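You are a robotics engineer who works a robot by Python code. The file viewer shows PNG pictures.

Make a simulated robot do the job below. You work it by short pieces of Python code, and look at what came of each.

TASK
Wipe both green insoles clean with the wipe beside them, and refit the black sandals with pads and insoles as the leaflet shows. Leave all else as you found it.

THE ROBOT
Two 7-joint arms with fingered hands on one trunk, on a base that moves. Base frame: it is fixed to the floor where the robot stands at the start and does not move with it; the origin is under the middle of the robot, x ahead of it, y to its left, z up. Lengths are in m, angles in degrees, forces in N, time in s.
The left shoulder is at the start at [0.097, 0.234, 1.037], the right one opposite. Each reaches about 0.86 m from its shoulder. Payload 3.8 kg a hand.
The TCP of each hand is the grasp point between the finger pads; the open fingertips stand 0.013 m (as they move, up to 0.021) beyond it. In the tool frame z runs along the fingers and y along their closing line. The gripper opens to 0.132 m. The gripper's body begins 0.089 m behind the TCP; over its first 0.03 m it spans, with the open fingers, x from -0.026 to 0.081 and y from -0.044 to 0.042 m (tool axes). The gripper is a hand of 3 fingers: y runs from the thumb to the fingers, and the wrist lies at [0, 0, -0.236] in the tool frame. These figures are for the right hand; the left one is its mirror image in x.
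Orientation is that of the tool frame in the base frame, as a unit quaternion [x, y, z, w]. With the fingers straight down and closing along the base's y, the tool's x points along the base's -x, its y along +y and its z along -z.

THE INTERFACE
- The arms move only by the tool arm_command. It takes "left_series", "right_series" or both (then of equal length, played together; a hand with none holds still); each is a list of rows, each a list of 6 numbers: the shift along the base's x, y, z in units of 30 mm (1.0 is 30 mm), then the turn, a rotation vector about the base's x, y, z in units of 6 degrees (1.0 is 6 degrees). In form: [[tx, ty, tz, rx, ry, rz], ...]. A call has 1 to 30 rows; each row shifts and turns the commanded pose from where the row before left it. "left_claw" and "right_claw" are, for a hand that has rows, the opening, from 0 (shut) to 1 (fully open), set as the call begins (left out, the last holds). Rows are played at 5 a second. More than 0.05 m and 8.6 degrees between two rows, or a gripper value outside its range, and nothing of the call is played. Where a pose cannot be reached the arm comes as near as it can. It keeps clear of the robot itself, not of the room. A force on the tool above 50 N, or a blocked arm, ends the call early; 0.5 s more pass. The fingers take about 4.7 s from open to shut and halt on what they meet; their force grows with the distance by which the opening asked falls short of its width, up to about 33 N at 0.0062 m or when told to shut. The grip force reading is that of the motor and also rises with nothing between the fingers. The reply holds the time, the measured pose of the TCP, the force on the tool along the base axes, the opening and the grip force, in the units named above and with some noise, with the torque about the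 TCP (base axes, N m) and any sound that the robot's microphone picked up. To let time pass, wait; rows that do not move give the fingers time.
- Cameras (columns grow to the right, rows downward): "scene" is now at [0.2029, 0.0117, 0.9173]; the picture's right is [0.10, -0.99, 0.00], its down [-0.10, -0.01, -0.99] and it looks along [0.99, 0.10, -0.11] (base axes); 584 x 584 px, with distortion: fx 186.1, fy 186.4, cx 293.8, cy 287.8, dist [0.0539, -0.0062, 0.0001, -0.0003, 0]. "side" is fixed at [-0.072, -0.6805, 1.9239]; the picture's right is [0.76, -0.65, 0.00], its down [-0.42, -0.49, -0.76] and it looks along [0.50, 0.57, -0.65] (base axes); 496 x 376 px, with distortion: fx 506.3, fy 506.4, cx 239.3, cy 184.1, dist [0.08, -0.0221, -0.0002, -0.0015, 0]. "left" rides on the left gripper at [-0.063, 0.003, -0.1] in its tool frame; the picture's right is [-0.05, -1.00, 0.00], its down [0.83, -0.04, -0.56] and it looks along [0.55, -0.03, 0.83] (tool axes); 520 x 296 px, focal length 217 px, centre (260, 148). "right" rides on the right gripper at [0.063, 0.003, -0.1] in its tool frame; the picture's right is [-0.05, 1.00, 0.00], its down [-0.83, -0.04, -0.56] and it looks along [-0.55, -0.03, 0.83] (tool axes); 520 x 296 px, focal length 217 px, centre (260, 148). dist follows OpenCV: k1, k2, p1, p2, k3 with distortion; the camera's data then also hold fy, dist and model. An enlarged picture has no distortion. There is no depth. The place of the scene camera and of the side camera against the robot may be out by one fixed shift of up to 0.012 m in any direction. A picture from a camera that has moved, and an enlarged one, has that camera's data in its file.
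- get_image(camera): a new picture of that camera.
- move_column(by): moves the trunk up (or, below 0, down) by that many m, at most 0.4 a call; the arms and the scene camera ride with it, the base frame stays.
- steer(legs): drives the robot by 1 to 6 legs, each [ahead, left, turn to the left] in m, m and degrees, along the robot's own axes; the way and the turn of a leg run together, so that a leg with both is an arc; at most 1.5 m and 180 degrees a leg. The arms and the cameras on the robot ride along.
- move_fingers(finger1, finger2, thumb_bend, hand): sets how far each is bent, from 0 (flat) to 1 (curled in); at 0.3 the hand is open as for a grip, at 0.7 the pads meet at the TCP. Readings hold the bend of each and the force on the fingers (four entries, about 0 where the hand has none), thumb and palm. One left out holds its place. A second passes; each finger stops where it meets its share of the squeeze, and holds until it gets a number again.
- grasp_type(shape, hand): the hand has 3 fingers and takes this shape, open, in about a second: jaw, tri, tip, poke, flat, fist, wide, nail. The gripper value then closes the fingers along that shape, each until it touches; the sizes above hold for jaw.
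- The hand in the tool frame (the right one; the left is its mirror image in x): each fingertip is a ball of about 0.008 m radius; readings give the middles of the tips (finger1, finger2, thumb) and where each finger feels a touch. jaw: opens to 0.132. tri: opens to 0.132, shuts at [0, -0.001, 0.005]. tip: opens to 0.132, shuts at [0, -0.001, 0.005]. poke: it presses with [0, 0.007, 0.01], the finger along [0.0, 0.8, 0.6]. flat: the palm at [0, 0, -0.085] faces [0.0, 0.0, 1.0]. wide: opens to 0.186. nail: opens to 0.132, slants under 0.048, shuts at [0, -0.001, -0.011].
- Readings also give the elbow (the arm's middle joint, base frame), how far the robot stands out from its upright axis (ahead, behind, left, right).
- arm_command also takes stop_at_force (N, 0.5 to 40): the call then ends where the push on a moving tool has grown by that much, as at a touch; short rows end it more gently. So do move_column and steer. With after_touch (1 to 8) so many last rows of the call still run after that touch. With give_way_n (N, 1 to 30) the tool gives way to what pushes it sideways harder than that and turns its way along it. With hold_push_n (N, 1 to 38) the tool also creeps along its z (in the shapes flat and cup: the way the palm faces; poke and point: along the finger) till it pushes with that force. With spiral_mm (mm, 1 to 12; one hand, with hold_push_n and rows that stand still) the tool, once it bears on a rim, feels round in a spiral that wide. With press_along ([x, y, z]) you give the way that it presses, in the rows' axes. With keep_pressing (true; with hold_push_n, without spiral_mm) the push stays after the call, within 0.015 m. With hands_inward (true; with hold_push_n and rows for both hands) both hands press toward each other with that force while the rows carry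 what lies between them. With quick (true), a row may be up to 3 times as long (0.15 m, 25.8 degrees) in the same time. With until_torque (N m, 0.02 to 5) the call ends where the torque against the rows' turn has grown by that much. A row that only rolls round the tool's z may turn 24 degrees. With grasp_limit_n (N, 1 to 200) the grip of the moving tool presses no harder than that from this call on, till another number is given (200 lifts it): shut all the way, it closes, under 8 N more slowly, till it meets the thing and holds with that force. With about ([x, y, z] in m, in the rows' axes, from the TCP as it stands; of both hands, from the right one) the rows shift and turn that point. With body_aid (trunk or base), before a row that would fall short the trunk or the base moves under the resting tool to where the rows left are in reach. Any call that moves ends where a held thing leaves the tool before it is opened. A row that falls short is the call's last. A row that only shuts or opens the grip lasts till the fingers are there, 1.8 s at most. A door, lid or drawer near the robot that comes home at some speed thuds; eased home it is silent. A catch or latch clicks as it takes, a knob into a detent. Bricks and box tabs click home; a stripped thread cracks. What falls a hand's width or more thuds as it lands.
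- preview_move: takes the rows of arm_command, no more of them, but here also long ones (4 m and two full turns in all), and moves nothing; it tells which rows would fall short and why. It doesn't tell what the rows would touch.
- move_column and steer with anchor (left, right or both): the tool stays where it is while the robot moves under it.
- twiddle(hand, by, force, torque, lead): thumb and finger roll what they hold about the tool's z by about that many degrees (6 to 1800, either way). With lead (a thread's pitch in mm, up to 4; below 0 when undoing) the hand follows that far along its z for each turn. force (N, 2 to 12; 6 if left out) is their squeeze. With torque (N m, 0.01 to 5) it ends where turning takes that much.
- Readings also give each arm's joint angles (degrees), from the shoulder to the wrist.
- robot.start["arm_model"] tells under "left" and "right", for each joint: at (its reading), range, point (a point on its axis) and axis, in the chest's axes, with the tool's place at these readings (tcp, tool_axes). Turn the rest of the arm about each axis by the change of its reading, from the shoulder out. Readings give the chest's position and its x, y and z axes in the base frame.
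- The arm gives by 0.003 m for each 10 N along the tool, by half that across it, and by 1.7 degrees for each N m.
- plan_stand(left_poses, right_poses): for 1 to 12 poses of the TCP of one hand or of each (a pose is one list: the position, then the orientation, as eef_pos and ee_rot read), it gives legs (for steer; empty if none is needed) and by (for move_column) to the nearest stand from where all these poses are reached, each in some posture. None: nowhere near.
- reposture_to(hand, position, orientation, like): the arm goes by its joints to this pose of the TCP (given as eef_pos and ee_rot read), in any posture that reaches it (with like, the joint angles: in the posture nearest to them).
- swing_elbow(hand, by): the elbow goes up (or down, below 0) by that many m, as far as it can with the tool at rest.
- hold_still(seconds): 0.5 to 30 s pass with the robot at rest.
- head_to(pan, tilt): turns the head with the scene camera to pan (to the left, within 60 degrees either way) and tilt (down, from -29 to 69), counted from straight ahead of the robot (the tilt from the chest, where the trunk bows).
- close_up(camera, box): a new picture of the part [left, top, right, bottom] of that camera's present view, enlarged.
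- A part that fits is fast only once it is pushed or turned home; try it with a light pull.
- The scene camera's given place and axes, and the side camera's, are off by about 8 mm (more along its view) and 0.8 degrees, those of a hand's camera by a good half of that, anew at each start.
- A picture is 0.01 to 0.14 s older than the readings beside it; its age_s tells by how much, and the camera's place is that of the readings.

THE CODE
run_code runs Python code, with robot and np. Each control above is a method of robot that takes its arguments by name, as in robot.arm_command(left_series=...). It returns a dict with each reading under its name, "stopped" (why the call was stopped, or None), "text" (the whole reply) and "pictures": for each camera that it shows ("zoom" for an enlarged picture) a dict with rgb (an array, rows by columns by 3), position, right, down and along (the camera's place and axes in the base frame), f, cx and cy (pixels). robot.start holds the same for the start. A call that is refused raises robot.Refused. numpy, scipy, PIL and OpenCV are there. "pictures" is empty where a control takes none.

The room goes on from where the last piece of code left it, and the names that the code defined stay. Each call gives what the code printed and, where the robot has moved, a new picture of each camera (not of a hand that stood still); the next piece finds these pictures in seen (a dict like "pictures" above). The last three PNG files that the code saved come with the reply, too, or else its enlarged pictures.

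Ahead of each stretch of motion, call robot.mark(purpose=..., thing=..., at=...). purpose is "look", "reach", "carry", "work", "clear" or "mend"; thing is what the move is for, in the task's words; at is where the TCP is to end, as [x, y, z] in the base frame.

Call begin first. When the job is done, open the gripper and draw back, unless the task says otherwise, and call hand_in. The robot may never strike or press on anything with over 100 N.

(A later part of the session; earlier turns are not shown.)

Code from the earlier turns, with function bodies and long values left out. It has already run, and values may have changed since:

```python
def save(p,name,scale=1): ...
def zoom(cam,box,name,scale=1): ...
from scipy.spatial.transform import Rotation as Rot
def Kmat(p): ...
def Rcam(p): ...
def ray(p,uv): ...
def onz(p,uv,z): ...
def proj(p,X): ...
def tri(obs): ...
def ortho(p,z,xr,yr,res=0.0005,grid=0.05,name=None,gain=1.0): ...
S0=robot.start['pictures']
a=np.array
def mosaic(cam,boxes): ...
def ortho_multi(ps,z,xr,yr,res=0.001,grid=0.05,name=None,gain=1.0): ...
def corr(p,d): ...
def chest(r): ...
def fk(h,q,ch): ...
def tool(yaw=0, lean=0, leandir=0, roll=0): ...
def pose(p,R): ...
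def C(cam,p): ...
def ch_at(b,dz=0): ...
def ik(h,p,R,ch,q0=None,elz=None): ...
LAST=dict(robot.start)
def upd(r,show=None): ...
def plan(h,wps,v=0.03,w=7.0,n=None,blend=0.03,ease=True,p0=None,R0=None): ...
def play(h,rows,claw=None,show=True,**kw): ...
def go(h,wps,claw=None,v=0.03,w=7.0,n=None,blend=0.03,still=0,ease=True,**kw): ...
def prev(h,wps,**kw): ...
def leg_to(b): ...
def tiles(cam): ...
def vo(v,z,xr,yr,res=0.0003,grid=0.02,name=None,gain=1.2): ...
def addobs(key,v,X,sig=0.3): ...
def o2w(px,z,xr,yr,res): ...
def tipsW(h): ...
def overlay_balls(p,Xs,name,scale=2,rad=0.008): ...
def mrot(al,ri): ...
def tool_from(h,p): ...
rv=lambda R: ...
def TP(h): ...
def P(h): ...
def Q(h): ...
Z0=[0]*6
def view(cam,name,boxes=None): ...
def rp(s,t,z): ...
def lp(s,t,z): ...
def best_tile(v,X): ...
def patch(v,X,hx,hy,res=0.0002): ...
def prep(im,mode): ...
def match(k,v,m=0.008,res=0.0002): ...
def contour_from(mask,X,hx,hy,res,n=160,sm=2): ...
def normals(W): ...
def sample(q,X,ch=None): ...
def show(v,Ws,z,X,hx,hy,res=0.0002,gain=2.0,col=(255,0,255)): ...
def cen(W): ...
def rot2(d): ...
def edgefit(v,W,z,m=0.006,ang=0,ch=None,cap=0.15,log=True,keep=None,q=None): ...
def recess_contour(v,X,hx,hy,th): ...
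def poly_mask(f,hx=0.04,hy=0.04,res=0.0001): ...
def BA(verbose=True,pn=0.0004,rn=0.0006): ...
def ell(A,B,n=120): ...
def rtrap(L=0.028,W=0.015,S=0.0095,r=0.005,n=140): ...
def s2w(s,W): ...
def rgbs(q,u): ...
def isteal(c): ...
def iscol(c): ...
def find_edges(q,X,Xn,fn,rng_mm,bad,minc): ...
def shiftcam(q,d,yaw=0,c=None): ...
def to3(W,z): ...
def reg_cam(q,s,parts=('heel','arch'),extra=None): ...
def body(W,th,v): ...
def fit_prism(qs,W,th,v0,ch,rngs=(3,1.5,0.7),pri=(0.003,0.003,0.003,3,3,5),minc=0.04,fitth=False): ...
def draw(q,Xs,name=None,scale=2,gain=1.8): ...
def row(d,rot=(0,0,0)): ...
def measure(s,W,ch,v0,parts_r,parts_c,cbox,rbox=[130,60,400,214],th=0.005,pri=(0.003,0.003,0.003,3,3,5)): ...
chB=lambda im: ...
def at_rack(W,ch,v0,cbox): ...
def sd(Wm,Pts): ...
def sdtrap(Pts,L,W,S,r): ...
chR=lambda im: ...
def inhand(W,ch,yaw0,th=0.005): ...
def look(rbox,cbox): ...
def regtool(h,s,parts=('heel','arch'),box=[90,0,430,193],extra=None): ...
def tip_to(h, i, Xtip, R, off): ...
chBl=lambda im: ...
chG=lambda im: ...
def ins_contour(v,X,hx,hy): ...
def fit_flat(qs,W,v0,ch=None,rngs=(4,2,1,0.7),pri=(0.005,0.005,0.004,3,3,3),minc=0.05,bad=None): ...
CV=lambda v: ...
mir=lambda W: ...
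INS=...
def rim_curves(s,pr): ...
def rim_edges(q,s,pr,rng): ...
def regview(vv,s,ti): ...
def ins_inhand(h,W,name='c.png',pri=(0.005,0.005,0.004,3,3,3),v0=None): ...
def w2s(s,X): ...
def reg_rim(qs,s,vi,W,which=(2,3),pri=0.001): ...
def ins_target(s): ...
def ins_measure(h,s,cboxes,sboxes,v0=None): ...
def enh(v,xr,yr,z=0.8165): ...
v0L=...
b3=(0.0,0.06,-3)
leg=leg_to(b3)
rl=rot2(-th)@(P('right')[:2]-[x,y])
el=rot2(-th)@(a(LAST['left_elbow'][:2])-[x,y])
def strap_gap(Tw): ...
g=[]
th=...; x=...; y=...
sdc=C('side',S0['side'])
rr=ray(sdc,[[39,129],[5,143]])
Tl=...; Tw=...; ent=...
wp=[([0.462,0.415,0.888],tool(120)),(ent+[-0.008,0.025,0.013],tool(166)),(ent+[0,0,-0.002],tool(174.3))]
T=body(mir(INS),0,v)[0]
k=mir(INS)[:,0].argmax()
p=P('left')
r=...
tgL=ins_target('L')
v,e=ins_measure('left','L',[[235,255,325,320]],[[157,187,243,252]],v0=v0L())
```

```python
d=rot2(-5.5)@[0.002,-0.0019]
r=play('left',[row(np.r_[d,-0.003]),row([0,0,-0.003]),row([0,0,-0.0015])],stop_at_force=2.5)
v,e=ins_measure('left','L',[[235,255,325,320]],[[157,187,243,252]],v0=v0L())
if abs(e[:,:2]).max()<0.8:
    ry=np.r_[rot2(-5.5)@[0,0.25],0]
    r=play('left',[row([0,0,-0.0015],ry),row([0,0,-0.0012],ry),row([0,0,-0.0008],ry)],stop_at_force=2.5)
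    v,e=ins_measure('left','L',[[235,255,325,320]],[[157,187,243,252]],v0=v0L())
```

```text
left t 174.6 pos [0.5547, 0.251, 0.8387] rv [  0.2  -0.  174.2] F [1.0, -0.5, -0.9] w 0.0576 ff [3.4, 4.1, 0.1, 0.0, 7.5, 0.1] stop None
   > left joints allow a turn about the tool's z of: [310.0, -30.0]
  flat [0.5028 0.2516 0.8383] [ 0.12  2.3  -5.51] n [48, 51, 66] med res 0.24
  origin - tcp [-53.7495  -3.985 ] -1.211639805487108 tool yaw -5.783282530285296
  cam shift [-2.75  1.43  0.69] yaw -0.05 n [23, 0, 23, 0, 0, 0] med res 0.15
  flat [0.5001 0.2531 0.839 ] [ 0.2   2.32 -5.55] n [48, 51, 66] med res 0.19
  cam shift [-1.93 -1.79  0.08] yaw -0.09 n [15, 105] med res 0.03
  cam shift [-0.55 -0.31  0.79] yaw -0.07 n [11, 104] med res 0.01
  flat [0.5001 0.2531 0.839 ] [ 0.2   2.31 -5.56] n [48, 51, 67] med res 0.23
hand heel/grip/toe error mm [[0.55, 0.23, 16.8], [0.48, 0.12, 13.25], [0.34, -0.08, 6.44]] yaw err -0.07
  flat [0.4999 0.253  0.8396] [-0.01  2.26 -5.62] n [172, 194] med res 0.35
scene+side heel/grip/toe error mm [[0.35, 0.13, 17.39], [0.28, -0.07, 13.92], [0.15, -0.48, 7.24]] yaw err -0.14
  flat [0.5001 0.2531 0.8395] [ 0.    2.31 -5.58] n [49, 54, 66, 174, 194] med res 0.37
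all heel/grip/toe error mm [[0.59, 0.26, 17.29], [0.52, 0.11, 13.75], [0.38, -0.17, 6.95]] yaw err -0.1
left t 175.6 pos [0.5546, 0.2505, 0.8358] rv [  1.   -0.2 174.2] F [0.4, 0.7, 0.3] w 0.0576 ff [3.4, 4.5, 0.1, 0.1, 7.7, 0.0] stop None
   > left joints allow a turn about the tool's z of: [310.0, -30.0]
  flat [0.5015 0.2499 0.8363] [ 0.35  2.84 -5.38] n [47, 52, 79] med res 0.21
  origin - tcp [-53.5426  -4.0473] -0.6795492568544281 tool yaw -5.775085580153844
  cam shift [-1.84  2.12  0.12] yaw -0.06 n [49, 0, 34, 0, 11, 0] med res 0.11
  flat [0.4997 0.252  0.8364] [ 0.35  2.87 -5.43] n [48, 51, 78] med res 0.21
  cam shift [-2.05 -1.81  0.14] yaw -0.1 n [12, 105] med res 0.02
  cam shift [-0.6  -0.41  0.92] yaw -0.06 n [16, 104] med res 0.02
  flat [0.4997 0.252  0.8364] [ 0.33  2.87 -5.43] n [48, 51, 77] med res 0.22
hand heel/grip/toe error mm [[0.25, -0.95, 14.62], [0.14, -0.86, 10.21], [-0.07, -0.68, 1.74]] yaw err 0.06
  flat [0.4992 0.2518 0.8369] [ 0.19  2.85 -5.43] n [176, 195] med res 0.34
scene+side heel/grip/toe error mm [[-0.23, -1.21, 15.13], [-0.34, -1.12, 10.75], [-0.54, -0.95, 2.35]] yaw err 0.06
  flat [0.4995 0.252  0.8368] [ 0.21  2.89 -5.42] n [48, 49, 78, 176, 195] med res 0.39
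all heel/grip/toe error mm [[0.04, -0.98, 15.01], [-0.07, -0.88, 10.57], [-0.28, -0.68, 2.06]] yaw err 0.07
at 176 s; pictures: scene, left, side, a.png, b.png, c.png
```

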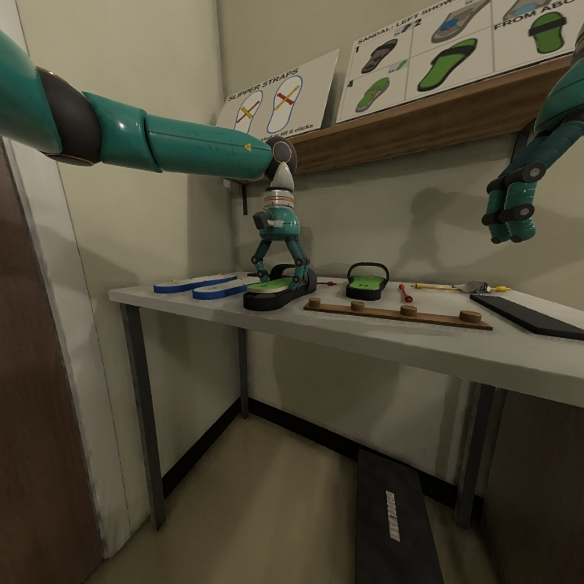

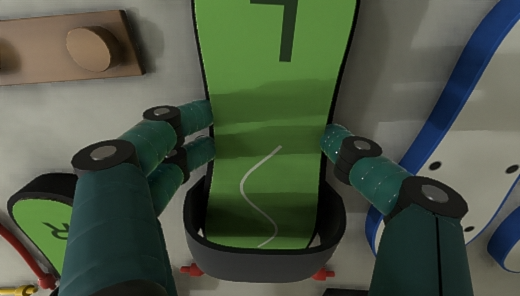

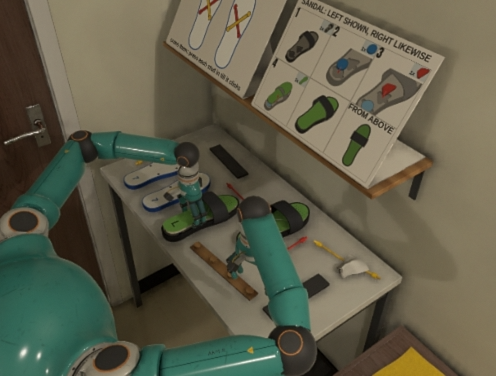

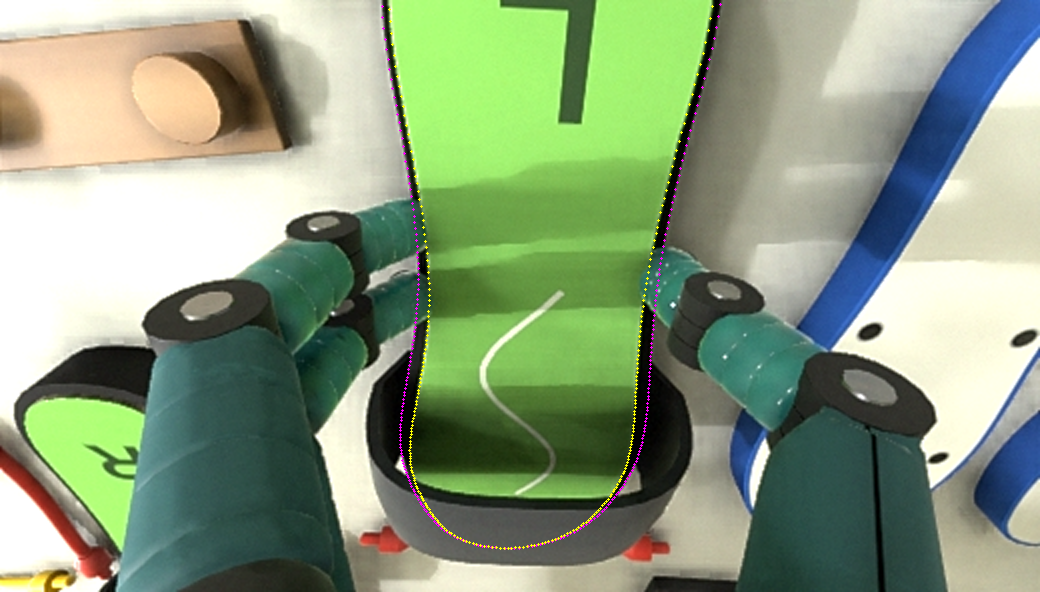

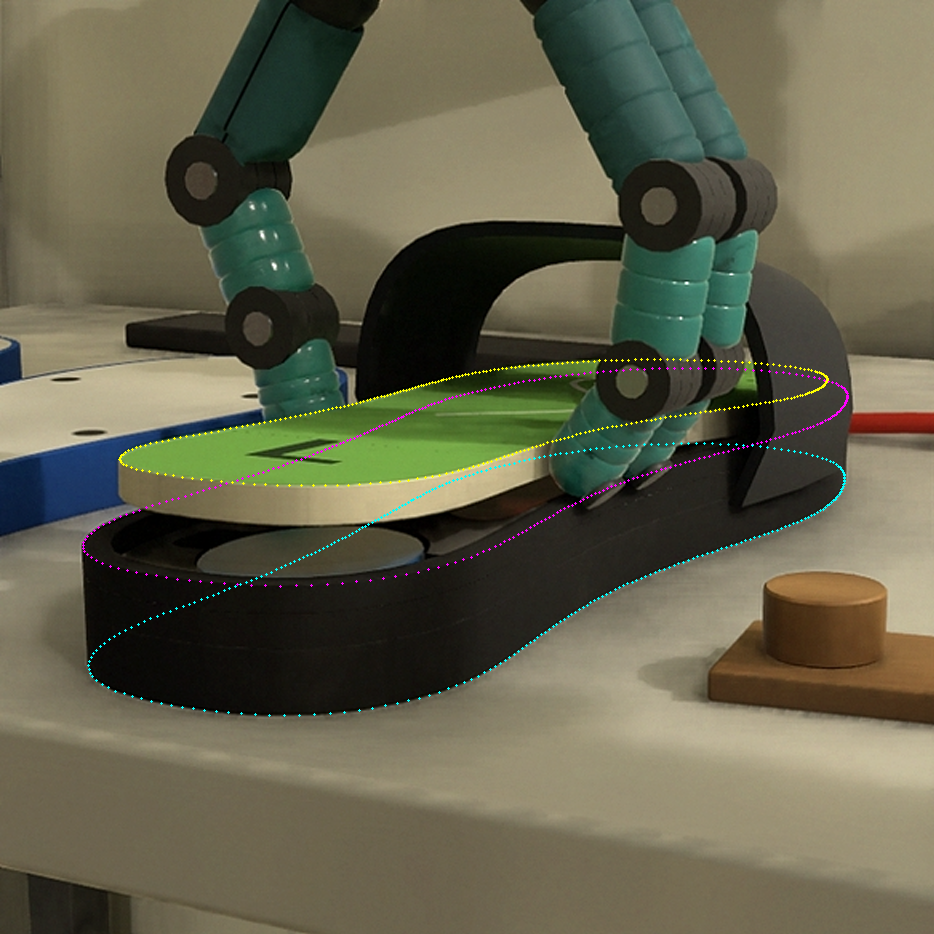

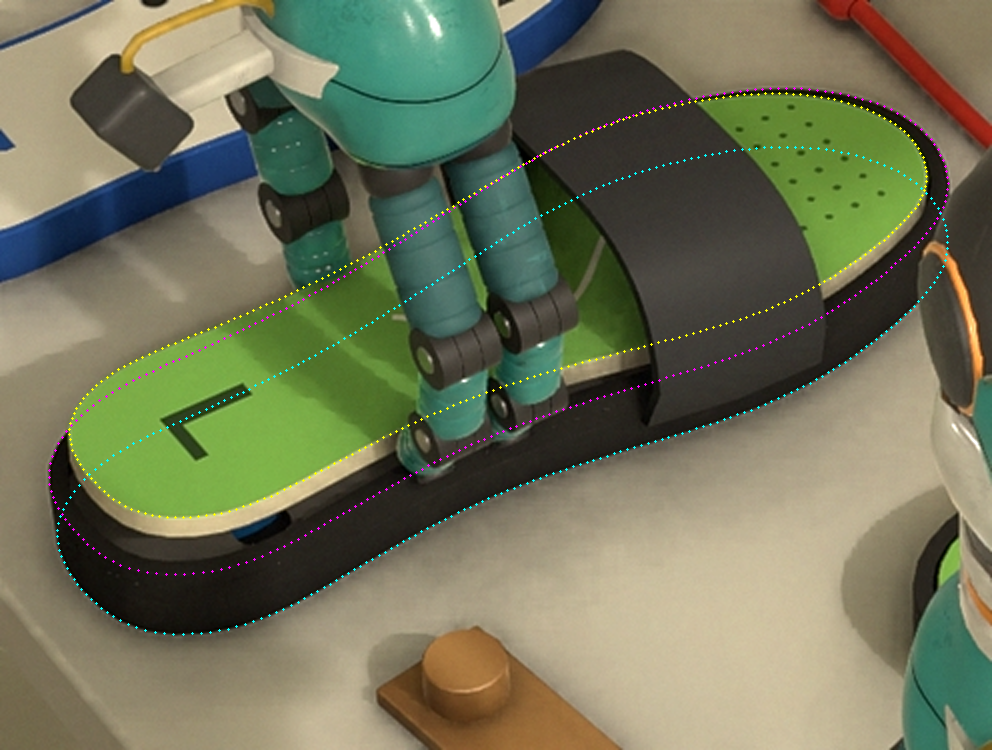

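```python
r=play('left',[row(np.r_[rot2(-5.5)@[0.0003,0.0009],-0.0002])])
v,e=ins_measure('left','L',[[235,255,325,320]],[[157,187,243,252]],v0=v0L())
if abs(e[:,:2]).max()<0.9:
    r=play('left',[Z0]*2,claw=0.50)
    v,e=ins_measure('left','L',[[235,255,325,320]],[[157,187,243,252]],v0=[tgL[0],tgL[1]-0.001,0.825,0,0,tgL[2]])
```

```text
left t 176.2 pos [0.5567, 0.2505, 0.8361] rv [  1.   -0.2 174. ] F [-0.2, -1.5, 0.9] w 0.0576 ff [3.5, 5.2, 0.0, 0.1, 7.1, 0.0] stop None
   > left joints allow a turn about the tool's z of: [310.0, -30.0]
  flat [0.5026 0.2527 0.8368] [ 0.43  2.94 -5.64] n [49, 52, 78] med res 0.17
  origin - tcp [-53.5536  -3.9764] -0.5882234795354657 tool yaw -5.854195304736441
  cam shift [-2.68 -0.02 -0.3 ] yaw 0.03 n [33, 0, 35, 0, 8, 0] med res 0.18
  flat [0.4999 0.2526 0.8365] [ 0.41  2.93 -5.61] n [48, 52, 78] med res 0.18
  cam shift [-2.25 -2.47  0.12] yaw -0.02 n [13, 105] med res 0.02
  cam shift [-0.87 -0.97  0.91] yaw -0.01 n [18, 104] med res 0.02
  flat [0.5    0.2526 0.8365] [ 0.42  2.94 -5.61] n [48, 52, 77] med res 0.19
hand heel/grip/toe error mm [[0.44, -0.23, 14.77], [0.33, -0.42, 10.27], [0.1, -0.79, 1.61]] yaw err -0.13
  flat [0.4997 0.2525 0.8371] [ 0.17  2.99 -5.66] n [175, 194] med res 0.32
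scene+side heel/grip/toe error mm [[0.2, -0.35, 15.42], [0.08, -0.62, 10.84], [-0.15, -1.14, 2.03]] yaw err -0.17
  flat [0.4999 0.2526 0.837 ] [ 0.2   3.03 -5.61] n [48, 53, 78, 175, 195] med res 0.36
all heel/grip/toe error mm [[0.41, -0.24, 15.33], [0.29, -0.43, 10.68], [0.05, -0.79, 1.74]] yaw err -0.12
left t 177.4 pos [0.5546, 0.2518, 0.8375] rv [  1.   -0.3 174.2] F [-0.4, 0.5, -0.3] w 0.0652 ff [0.0, 0.1, 0.0, 0.0, 0.0, 0.1] stop None
   > left joints allow a turn about the tool's z of: [310.0, -30.0]
  flat [0.5014 0.2525 0.8233] [-0.07 -0.01 -5.56] n [60, 73, 77] med res 0.24
  origin - tcp [-54.2364  -3.8926] -12.658343705844398 tool yaw -5.789010725296787
  cam shift [-1.68  0.89  1.04] yaw 0.03 n [54, 0, 41, 0, 10, 0] med res 0.17
  flat [0.4997 0.2534 0.8243] [-0.07 -0.01 -5.53] n [60, 73, 77] med res 0.23
  cam shift [-2.19 -2.38  0.09] yaw -0.02 n [10, 105] med res 0.06
  cam shift [-1.05 -1.22  1.25] yaw -0.01 n [35, 104] med res 0.02
  flat [0.4997 0.2534 0.8243] [-0.06 -0.01 -5.53] n [60, 73, 77] med res 0.22
hand heel/grip/toe error mm [[0.25, 0.41, 0.63], [0.25, 0.34, 0.65], [0.25, 0.21, 0.68]] yaw err -0.04
  flat [0.4993 0.2533 0.8248] [-0.15 -0.03 -5.58] n [200, 203] med res 0.02
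scene+side heel/grip/toe error mm [[-0.15, 0.3, 1.11], [-0.15, 0.16, 1.15], [-0.15, -0.11, 1.22]] yaw err -0.09
  flat [0.4996 0.2534 0.8247] [-0.13  0.03 -5.53] n [59, 73, 77, 199, 204] med res 0.35
all heel/grip/toe error mm [[0.08, 0.41, 1.03], [0.08, 0.34, 0.99], [0.08, 0.2, 0.91]] yaw err -0.05
at 177 s; pictures: scene, left, side, a.png, b.png, c.png
```

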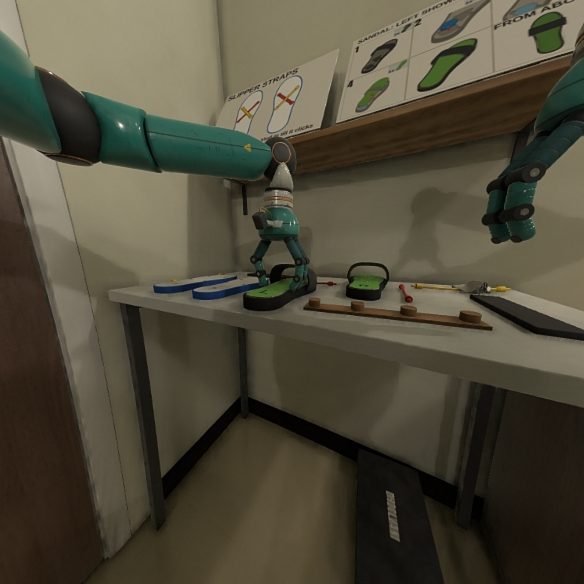

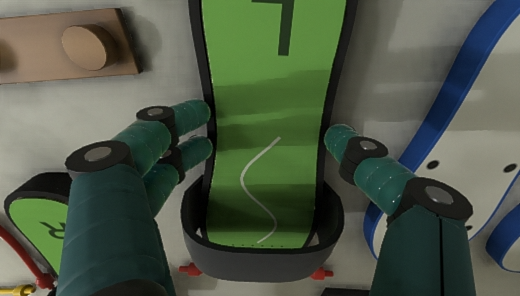

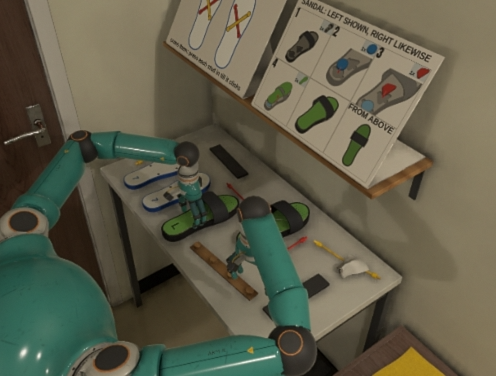

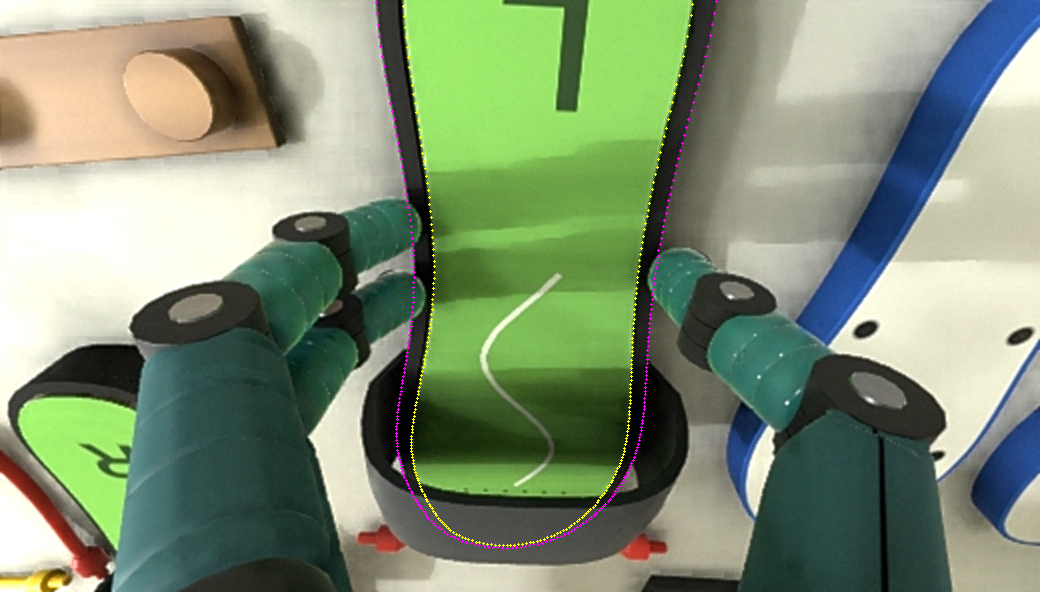

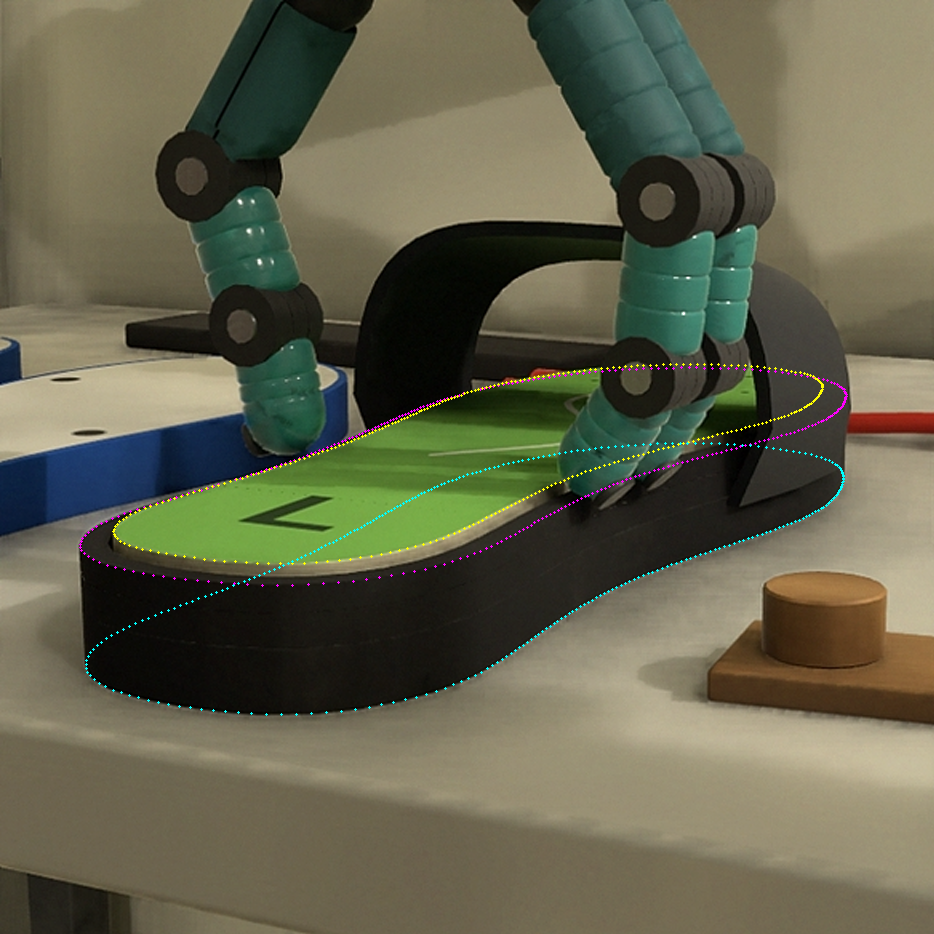

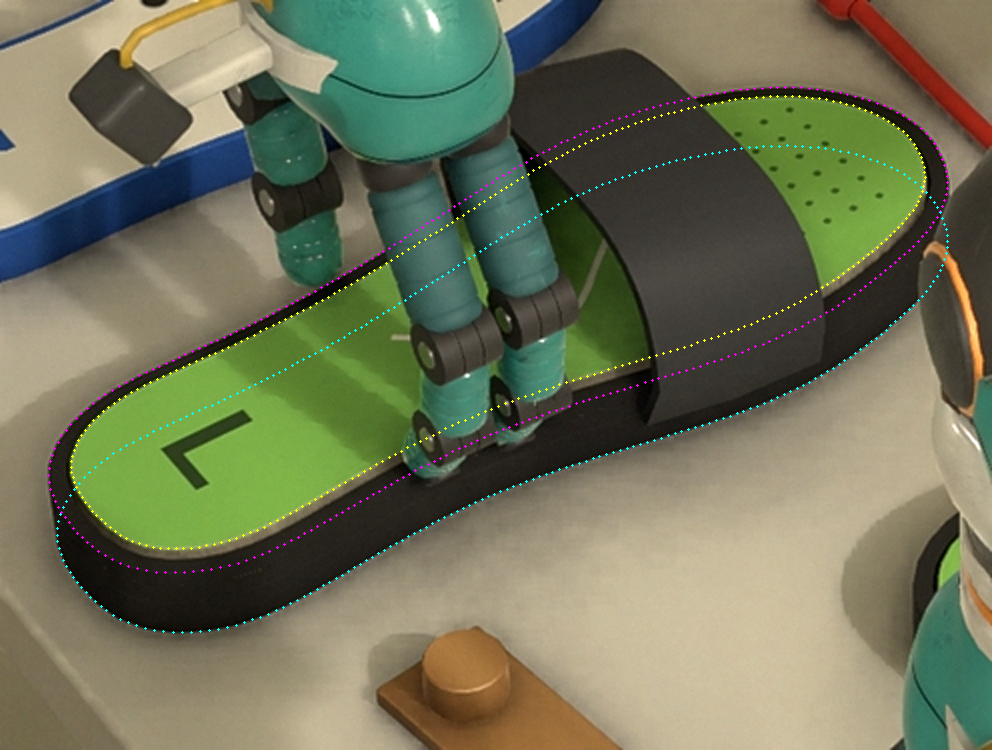

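```python
print(P('left'), P('right'))
print({k:v for k,v in LAST.items() if k not in ('pictures','text')} if isinstance(LAST,dict) else LAST)
p=robot.get_image(camera='left')['pictures']['left']
draw(p,[],'l.png',2,1.0)
zoom('side',[100,110,410,340],'a.png',2)
```

```text
[0.5557 0.2509 0.836 ] [ 0.4774 -0.1128  0.9277]
{'stopped': None, 'time': 177.4, 'left_eef_pos': [0.5546, 0.2518, 0.8375], 'left_ee_rot': [0.999, -0.051, -0.006, -0.002], 'left_force': [-0.4, 0.5, -0.3], 'left_moment': [-0.01, -0.01, 0.02], 'left_gripper_width': 0.0652, 'left_finger_force': 0.0, 'left_shape': 'jaw', 'left_bend': [0.5, 0.5, 0.5], 'left_finger forces': [0.0, 0.1, 0.0, 0.0, 0.0, 0.1], 'left_fingertips': [[-0.012, 0.0402, 0.0054], [0.0119, 0.0407, 0.005], [-0.0003, -0.0423, 0.004]], 'left_joint angles': [109.9, 69.4, -70.6, 96.3, -84.6, 91.5, 139.5], 'left_elbow': [0.3665, 0.4796, 1.0642], 'right_eef_pos': [0.4767, -0.1131, 0.9278], 'right_ee_rot': [-0.087, 0.996, 0.0, 0.0], 'right_force': [0.9, 0.1, 0.3], 'right_moment': [0.06, -0.01, 0.07], 'right_gripper_width': 0.078, 'right_finger_force': 0.0, 'right_shape': 'jaw', 'right_bend': [0.46, 0.46, 0.47], 'right_finger forces': [0.1, 0.0, 0.0, 0.1, 0.1, 0.1], 'right_fingertips': [[0.0115, 0.0481, 0.0049], [-0.0118, 0.048, 0.0051], [0.0006, -0.0486, 0.0044]], 'right_joint angles': [115.6, 64.3, -59.2, 105.9, 101.4, -103.8, -32.8], 'right_elbow': [0.3364, -0.3679, 1.0866], 'trunk travel left (down, up)': [-0.335, 0.146], 'robot x, y, heading': [-0.0021, 0.0597, -3.0], 'stands out': [0.604, 0.281, 0.505, 0.477], 'chest position': [0.0432, 0.0571, 1.0346], 'chest axes': [[0.863, -0.0436, -0.5032], [0.0504, 0.9987, 0.0], [0.5026, -0.0254, 0.8641]], 'head pan, tilt': [22.0, 11.9], 'arm_model': {'left': {'at': [122.36, 71.96, -56.05, 90.04, -76.26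, 115.16, -38.89], 'range': [[-66.0, 170.0], [-23.0, 147.0], [-147.0, 147.0], [2.0, 144.0], [-164.0, 164.0], [-115.0, 115.0], [-172.0, 172.0]], 'point': [[0.02, 0.1739, 0.0], [0.0372, 0.2337, 0.0299], [0.0844, 0.3003, 0.0818], [0.2024, 0.435, 0.2222], [0.2429, 0.3883, 0.3005], [0.2982, 0.2458, 0.4331], [0.3261, 0.2458, 0.3858]], 'axis': [[0.0, -0.9553, -0.2955], [-0.5352, -0.2496, 0.807], [-0.4873, -0.6891, -0.5363], [0.8293, -0.1728, -0.5314], [-0.2733, 0.7042, -0.6554], [0.6704, 0.628, 0.3952], [-0.5082, 0.0006, 0.8612]], 'slides': [False, False, False, False, False, False, False], 'tcp': [0.4183, 0.2457, 0.2296], 'tool_axes': [[-0.8612, -0.0003, -0.5082], [0.0001, 1.0, -0.0006], [0.5082, -0.0006, -0.8612]]}, 'right': {'at': [126.44, 70.56, -49.05, 112.52, 119.77, -115.17, -9.05], 'range': [[-66.0, 170.0], [-23.0, 147.0], [-147.0, 147.0], [2.0, 144.0], [-164.0, 164.0], [-115.0, 115.0], [-172.0, 172.0]], 'point': [[0.02, -0.1739, 0.0], [0.0364, -0.2333, 0.0311], [0.0828, -0.2973, 0.0867], [0.1941, -0.4262, 0.2378], [0.1995, -0.3514, 0.3035], [0.1807, -0.1706, 0.3924], [0.2086, -0.1706, 0.345]], 'axis': [[0.0, -0.9553, 0.2955], [0.5939, -0.2378, -0.7686], [0.48, -0.662, 0.5757], [-0.8717, -0.2862, 0.3977], [-0.0929, 0.8935, 0.4395], [0.8504, -0.1584, 0.5017], [0.5082, 0.0005, -0.8612]], 'slides': [False, False, False, False, False, False, False], 'tcp': [0.3008, -0.1705, 0.1888], 'tool_axes': [[-0.8612, 0.0011, -0.5082], [0.0007, 1.0, 0.001], [0.5082, 0.0005, -0.8612]]}}, "left joints allow a turn about the tool's z of": [310.0, -30.0], 'stopped in row 7 (left hand)': "the force on the tool changed by as much as was asked; the commanded pose now lies on the row's line, as far along as the tool got", 'left_mean force': [-0.45, -0.32, 0.34], 'right_mean force': [-0.05, 0.14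, -0.2], 'stopped in row 4 (left hand)': "the force on the tool changed by as much as was asked; the commanded pose now lies on the row's line, as far along as the tool got", 'stopped in row 6 (left hand)': "the force on the tool changed by as much as was asked; the commanded pose now lies on the row's line, as far along as the tool got", "right joints allow a turn about the tool's z of": [210.0, -140.0], 'right_touch': [[0.0106, 0.0196, 0.0145], None, [0.0007, -0.0232, 0.0147]], 'stopped in row 9 (right hand)': "the force on the tool changed by as much as was asked; the commanded pose now lies on the row's line, as far along as the tool got", 'stopped in row 6 (right hand)': "the force on the tool changed by as much as was asked; the commanded pose now lies on the row's line, as far along as the tool got", 'stopped in row 8 (right hand)': "the force on the tool changed by as much as was asked; the commanded pose now lies on the row's line, as far along as the tool got", 'stopped in row 7 (right hand)': "the force on the tool changed by as much as was asked; the commanded pose now lies on the row's line, as far along as the tool got", 'left_touch': [[-0.0121, 0.0311, 0.0045], [0.0128, 0.0336, 0.0079], [-0.0001, -0.0312, 0.0039]]}
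at 177 s; pictures: l.png, a.png
```

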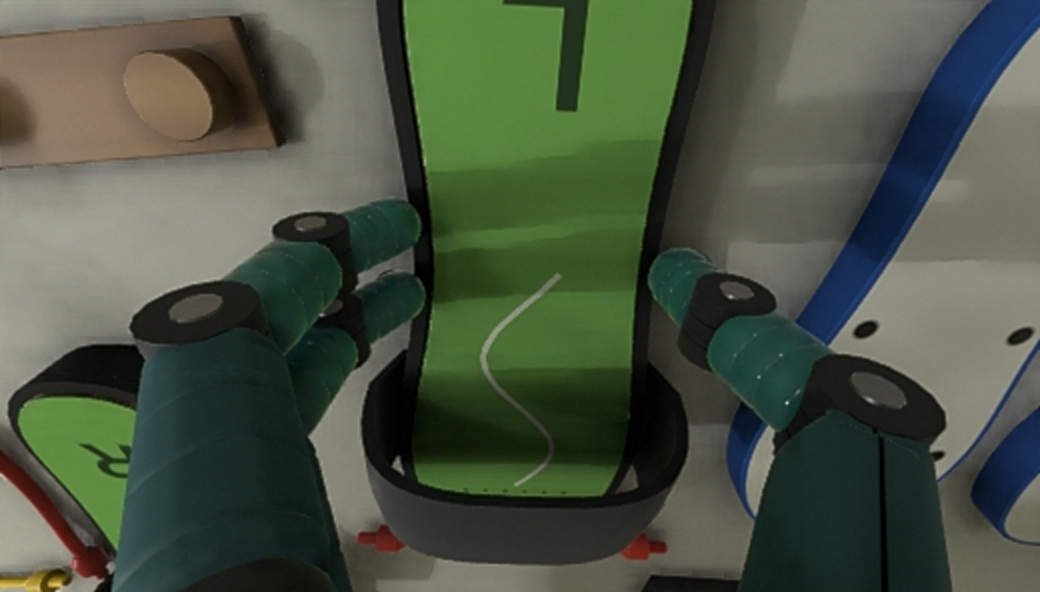

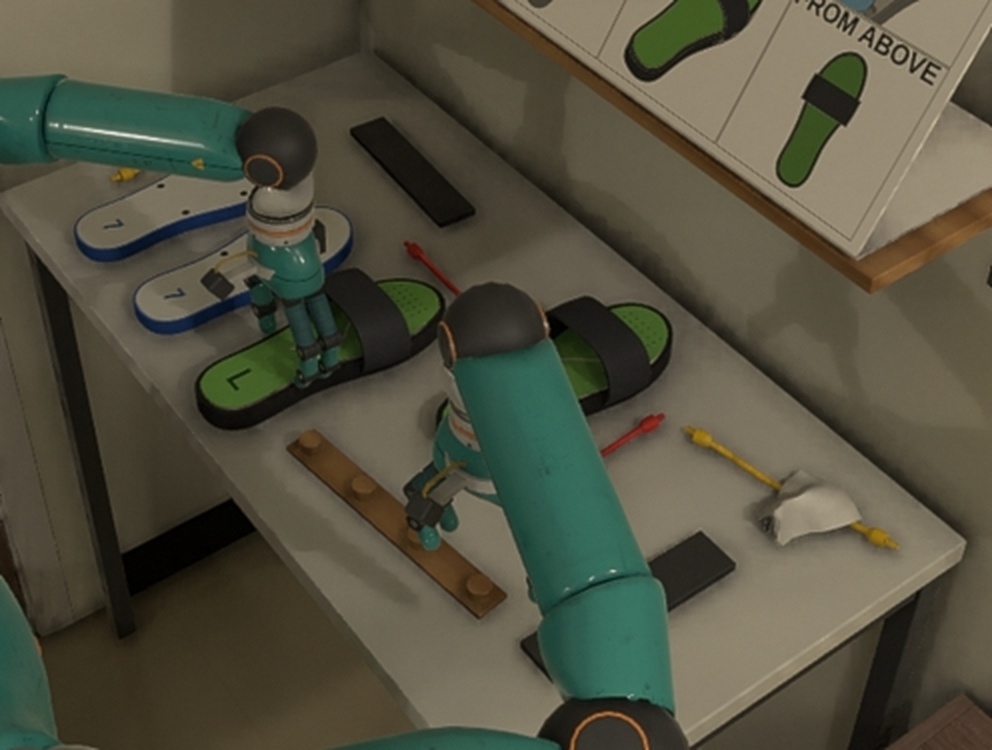

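```python
robot.mark(purpose='work',thing='press the left insole home',at=[0.564,0.251,0.838])
play('left',[row([0.003,0,0.005],[0,-0.4,0]),row([0.003,0,0.003],[0,-0.4,0])])
play('left',[row([0.002,0,0])]*2+[Z0],claw=0.18,grasp_limit_n=20)
print(P('left'),LAST['left_gripper_width'],LAST['left_force'])
```

```text
left t 178.1 pos [0.5619, 0.2509, 0.8439] rv [  0.2   0.2 174.3] F [-0.3, -0.6, 0.5] w 0.0655 ff [0.0, 0.0, 0.1, 0.0, 0.1, 0.0] stop None
   > left joints allow a turn about the tool's z of: [310.0, -30.0]
left t 179.2 pos [0.5659, 0.2535, 0.8434] rv [  0.2   0.2 174.3] F [-0.4, 0.2, 0.0] w 0.0275 ff [0.0, 0.0, 0.0, 0.0, 0.1, 0.0] stop None
   > left joints allow a turn about the tool's z of: [310.0, -30.0]
[0.5676 0.2515 0.8441] 0.0275 [-0.4, 0.2, 0.0]
at 179 s; pictures: scene, left, side
```

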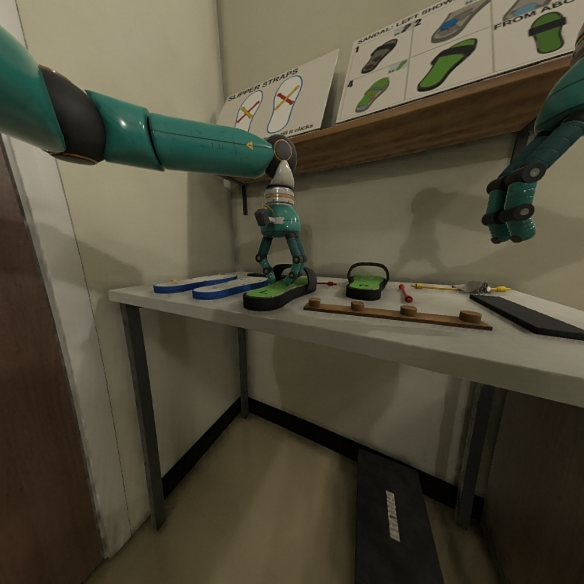

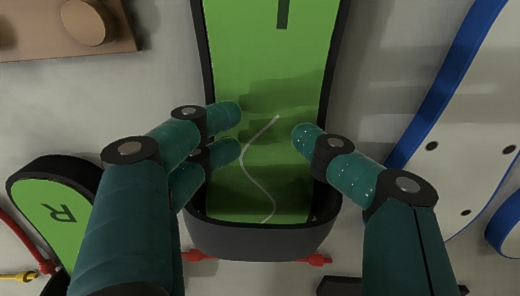

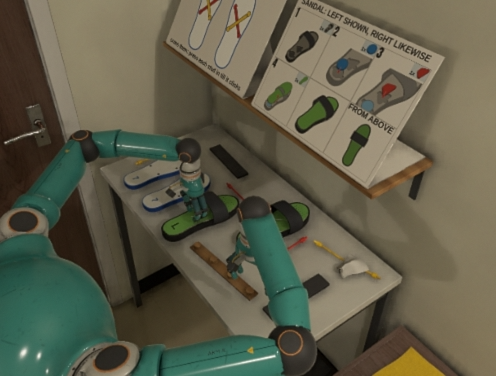

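```python
play('left',[row([0,0,-0.0016])]*8,stop_at_force=12)
print(P('left'),LAST['left_eef_pos'],LAST['left_force'])
```

```text
left t 181.4 pos [0.5653, 0.2504, 0.8391] rv [  0.2  -0.  174.3] F [0.5, 0.4, -0.2] w 0.0172 ff [0.1, 0.0, 0.0, 0.1, 0.0, 0.0] stop stopped in row 8 (left hand): the force on the tool changed by as much as was asked; the commanded pose now lies on the row's line, as far along as the tool got
   > left joints allow a turn about the tool's z of: [310.0, -30.0]
   > stopped in row 8 (left hand): the force on the tool changed by as much as was asked; the commanded pose now lies on the row's line, as far along as the tool got
[0.5657 0.2497 0.839 ] [0.5653, 0.2504, 0.8391] [0.5, 0.4, -0.2]
at 182 s; pictures: scene, left, side
```

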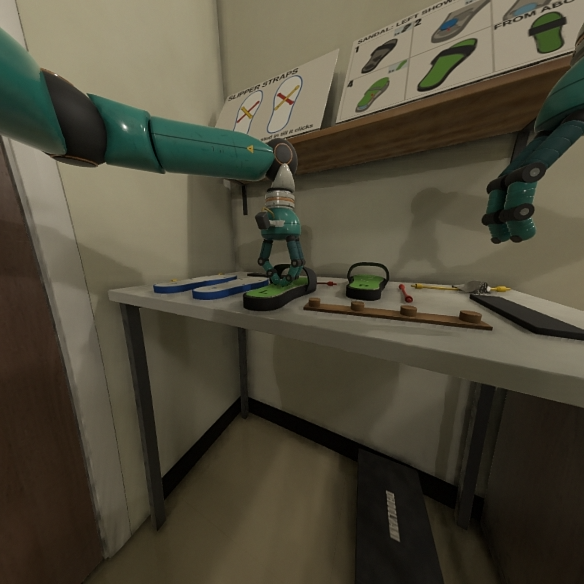

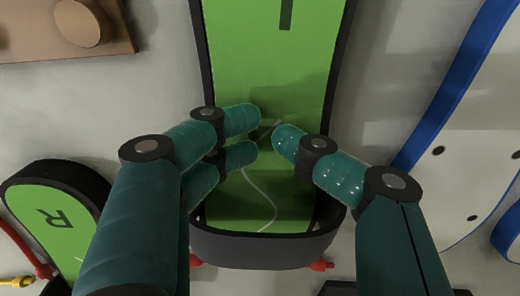

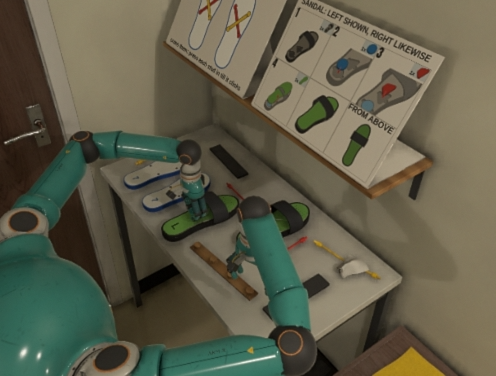

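```python
robot.mark(purpose='clear',thing='left insole in the left sandal',at=[0.48,0.31,0.95])
go('left',[(P('left')+[-0.02,0,0.03],None),([0.48,0.31,0.95],tool(166))],claw=1)
print(LAST['left_elbow'],LAST['left_joint angles'],LAST['left_gripper_width'])
```

```text
left t 183.7 pos [0.4792, 0.3106, 0.9508] rv [ -0.5  -0.2 166.2] F [-0.1, 0.2, -0.1] w 0.1308 ff [0.0, 0.0, 0.0, 0.1, 0.0, 0.0] stop None
   > left joints allow a turn about the tool's z of: [300.0, -40.0]
[0.2961, 0.537, 1.1143] [115.6, 86.4, -61.4, 110.2, -72.7, 102.1, 133.0] 0.1308
at 184 s; pictures: scene, left, side
```

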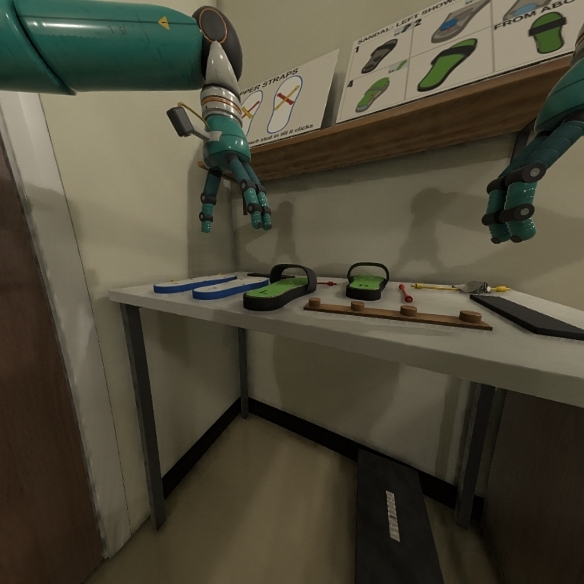

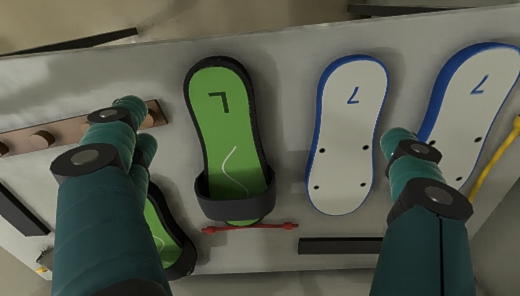

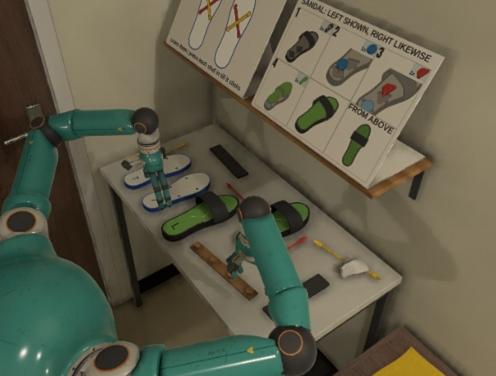

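```python
zoom('side',[100,110,410,340],'a.png',2)
zoom('scene',[230,240,410,330],'b.png',2)
from PIL import Image
s=S0['side'] if 'side' in S0 else S0['pictures']['side']
Image.fromarray(np.asarray(s['rgb']).astype(np.uint8)).crop((100,110,410,340)).resize((992,736),Image.BICUBIC).save('c.png')
```

```text
at 184 s; pictures: a.png, b.png, c.png
```

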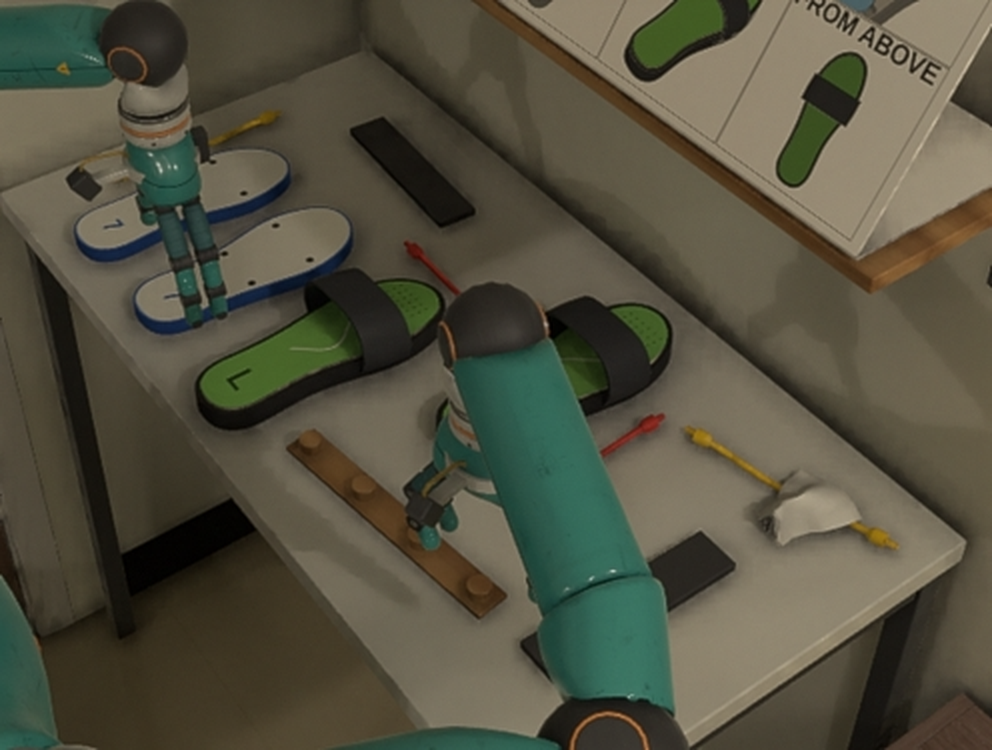

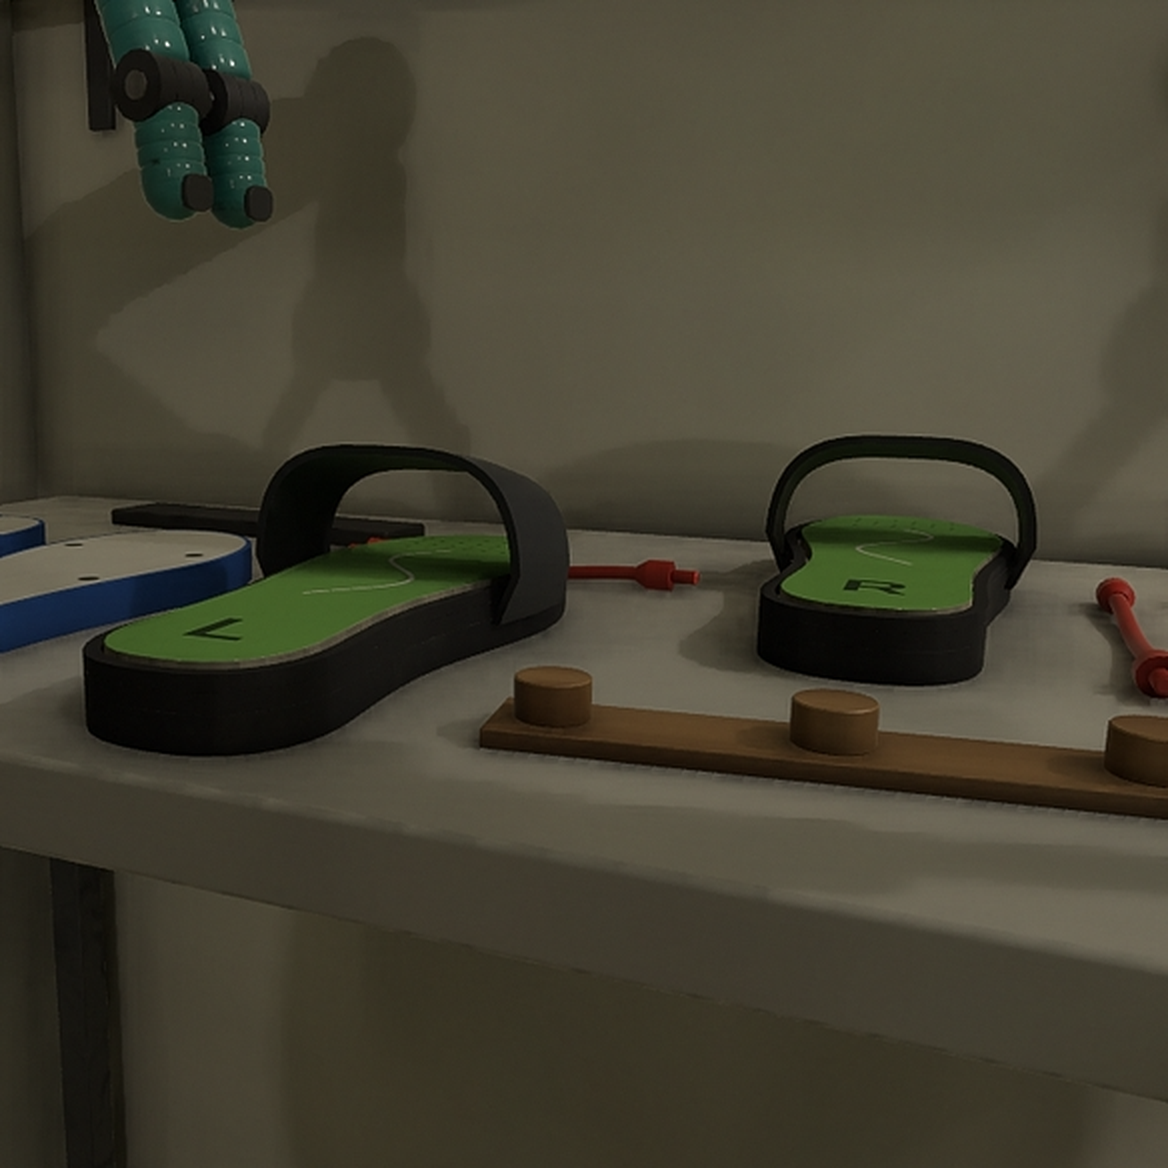

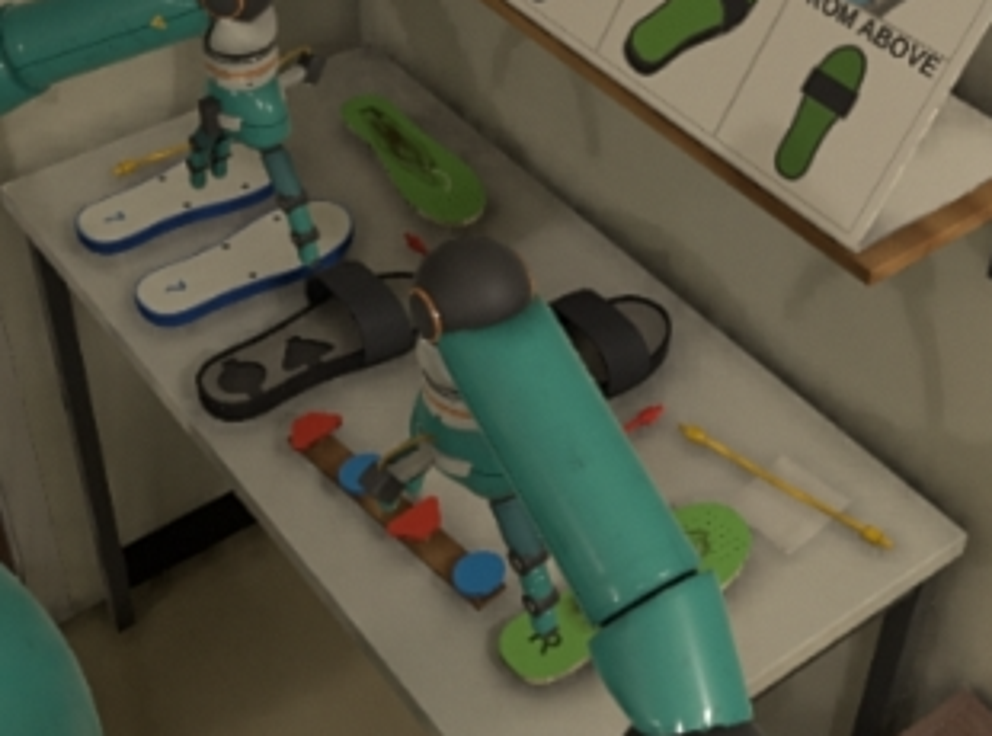

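```python
zoom('scene',[238,255,322,315],'a.png',2)
zoom('scene',[338,255,398,305],'b.png',2)
zoom('left',[150,45,310,235],'c.png',2)
```

```text
at 184 s; pictures: a.png, b.png, c.png
```

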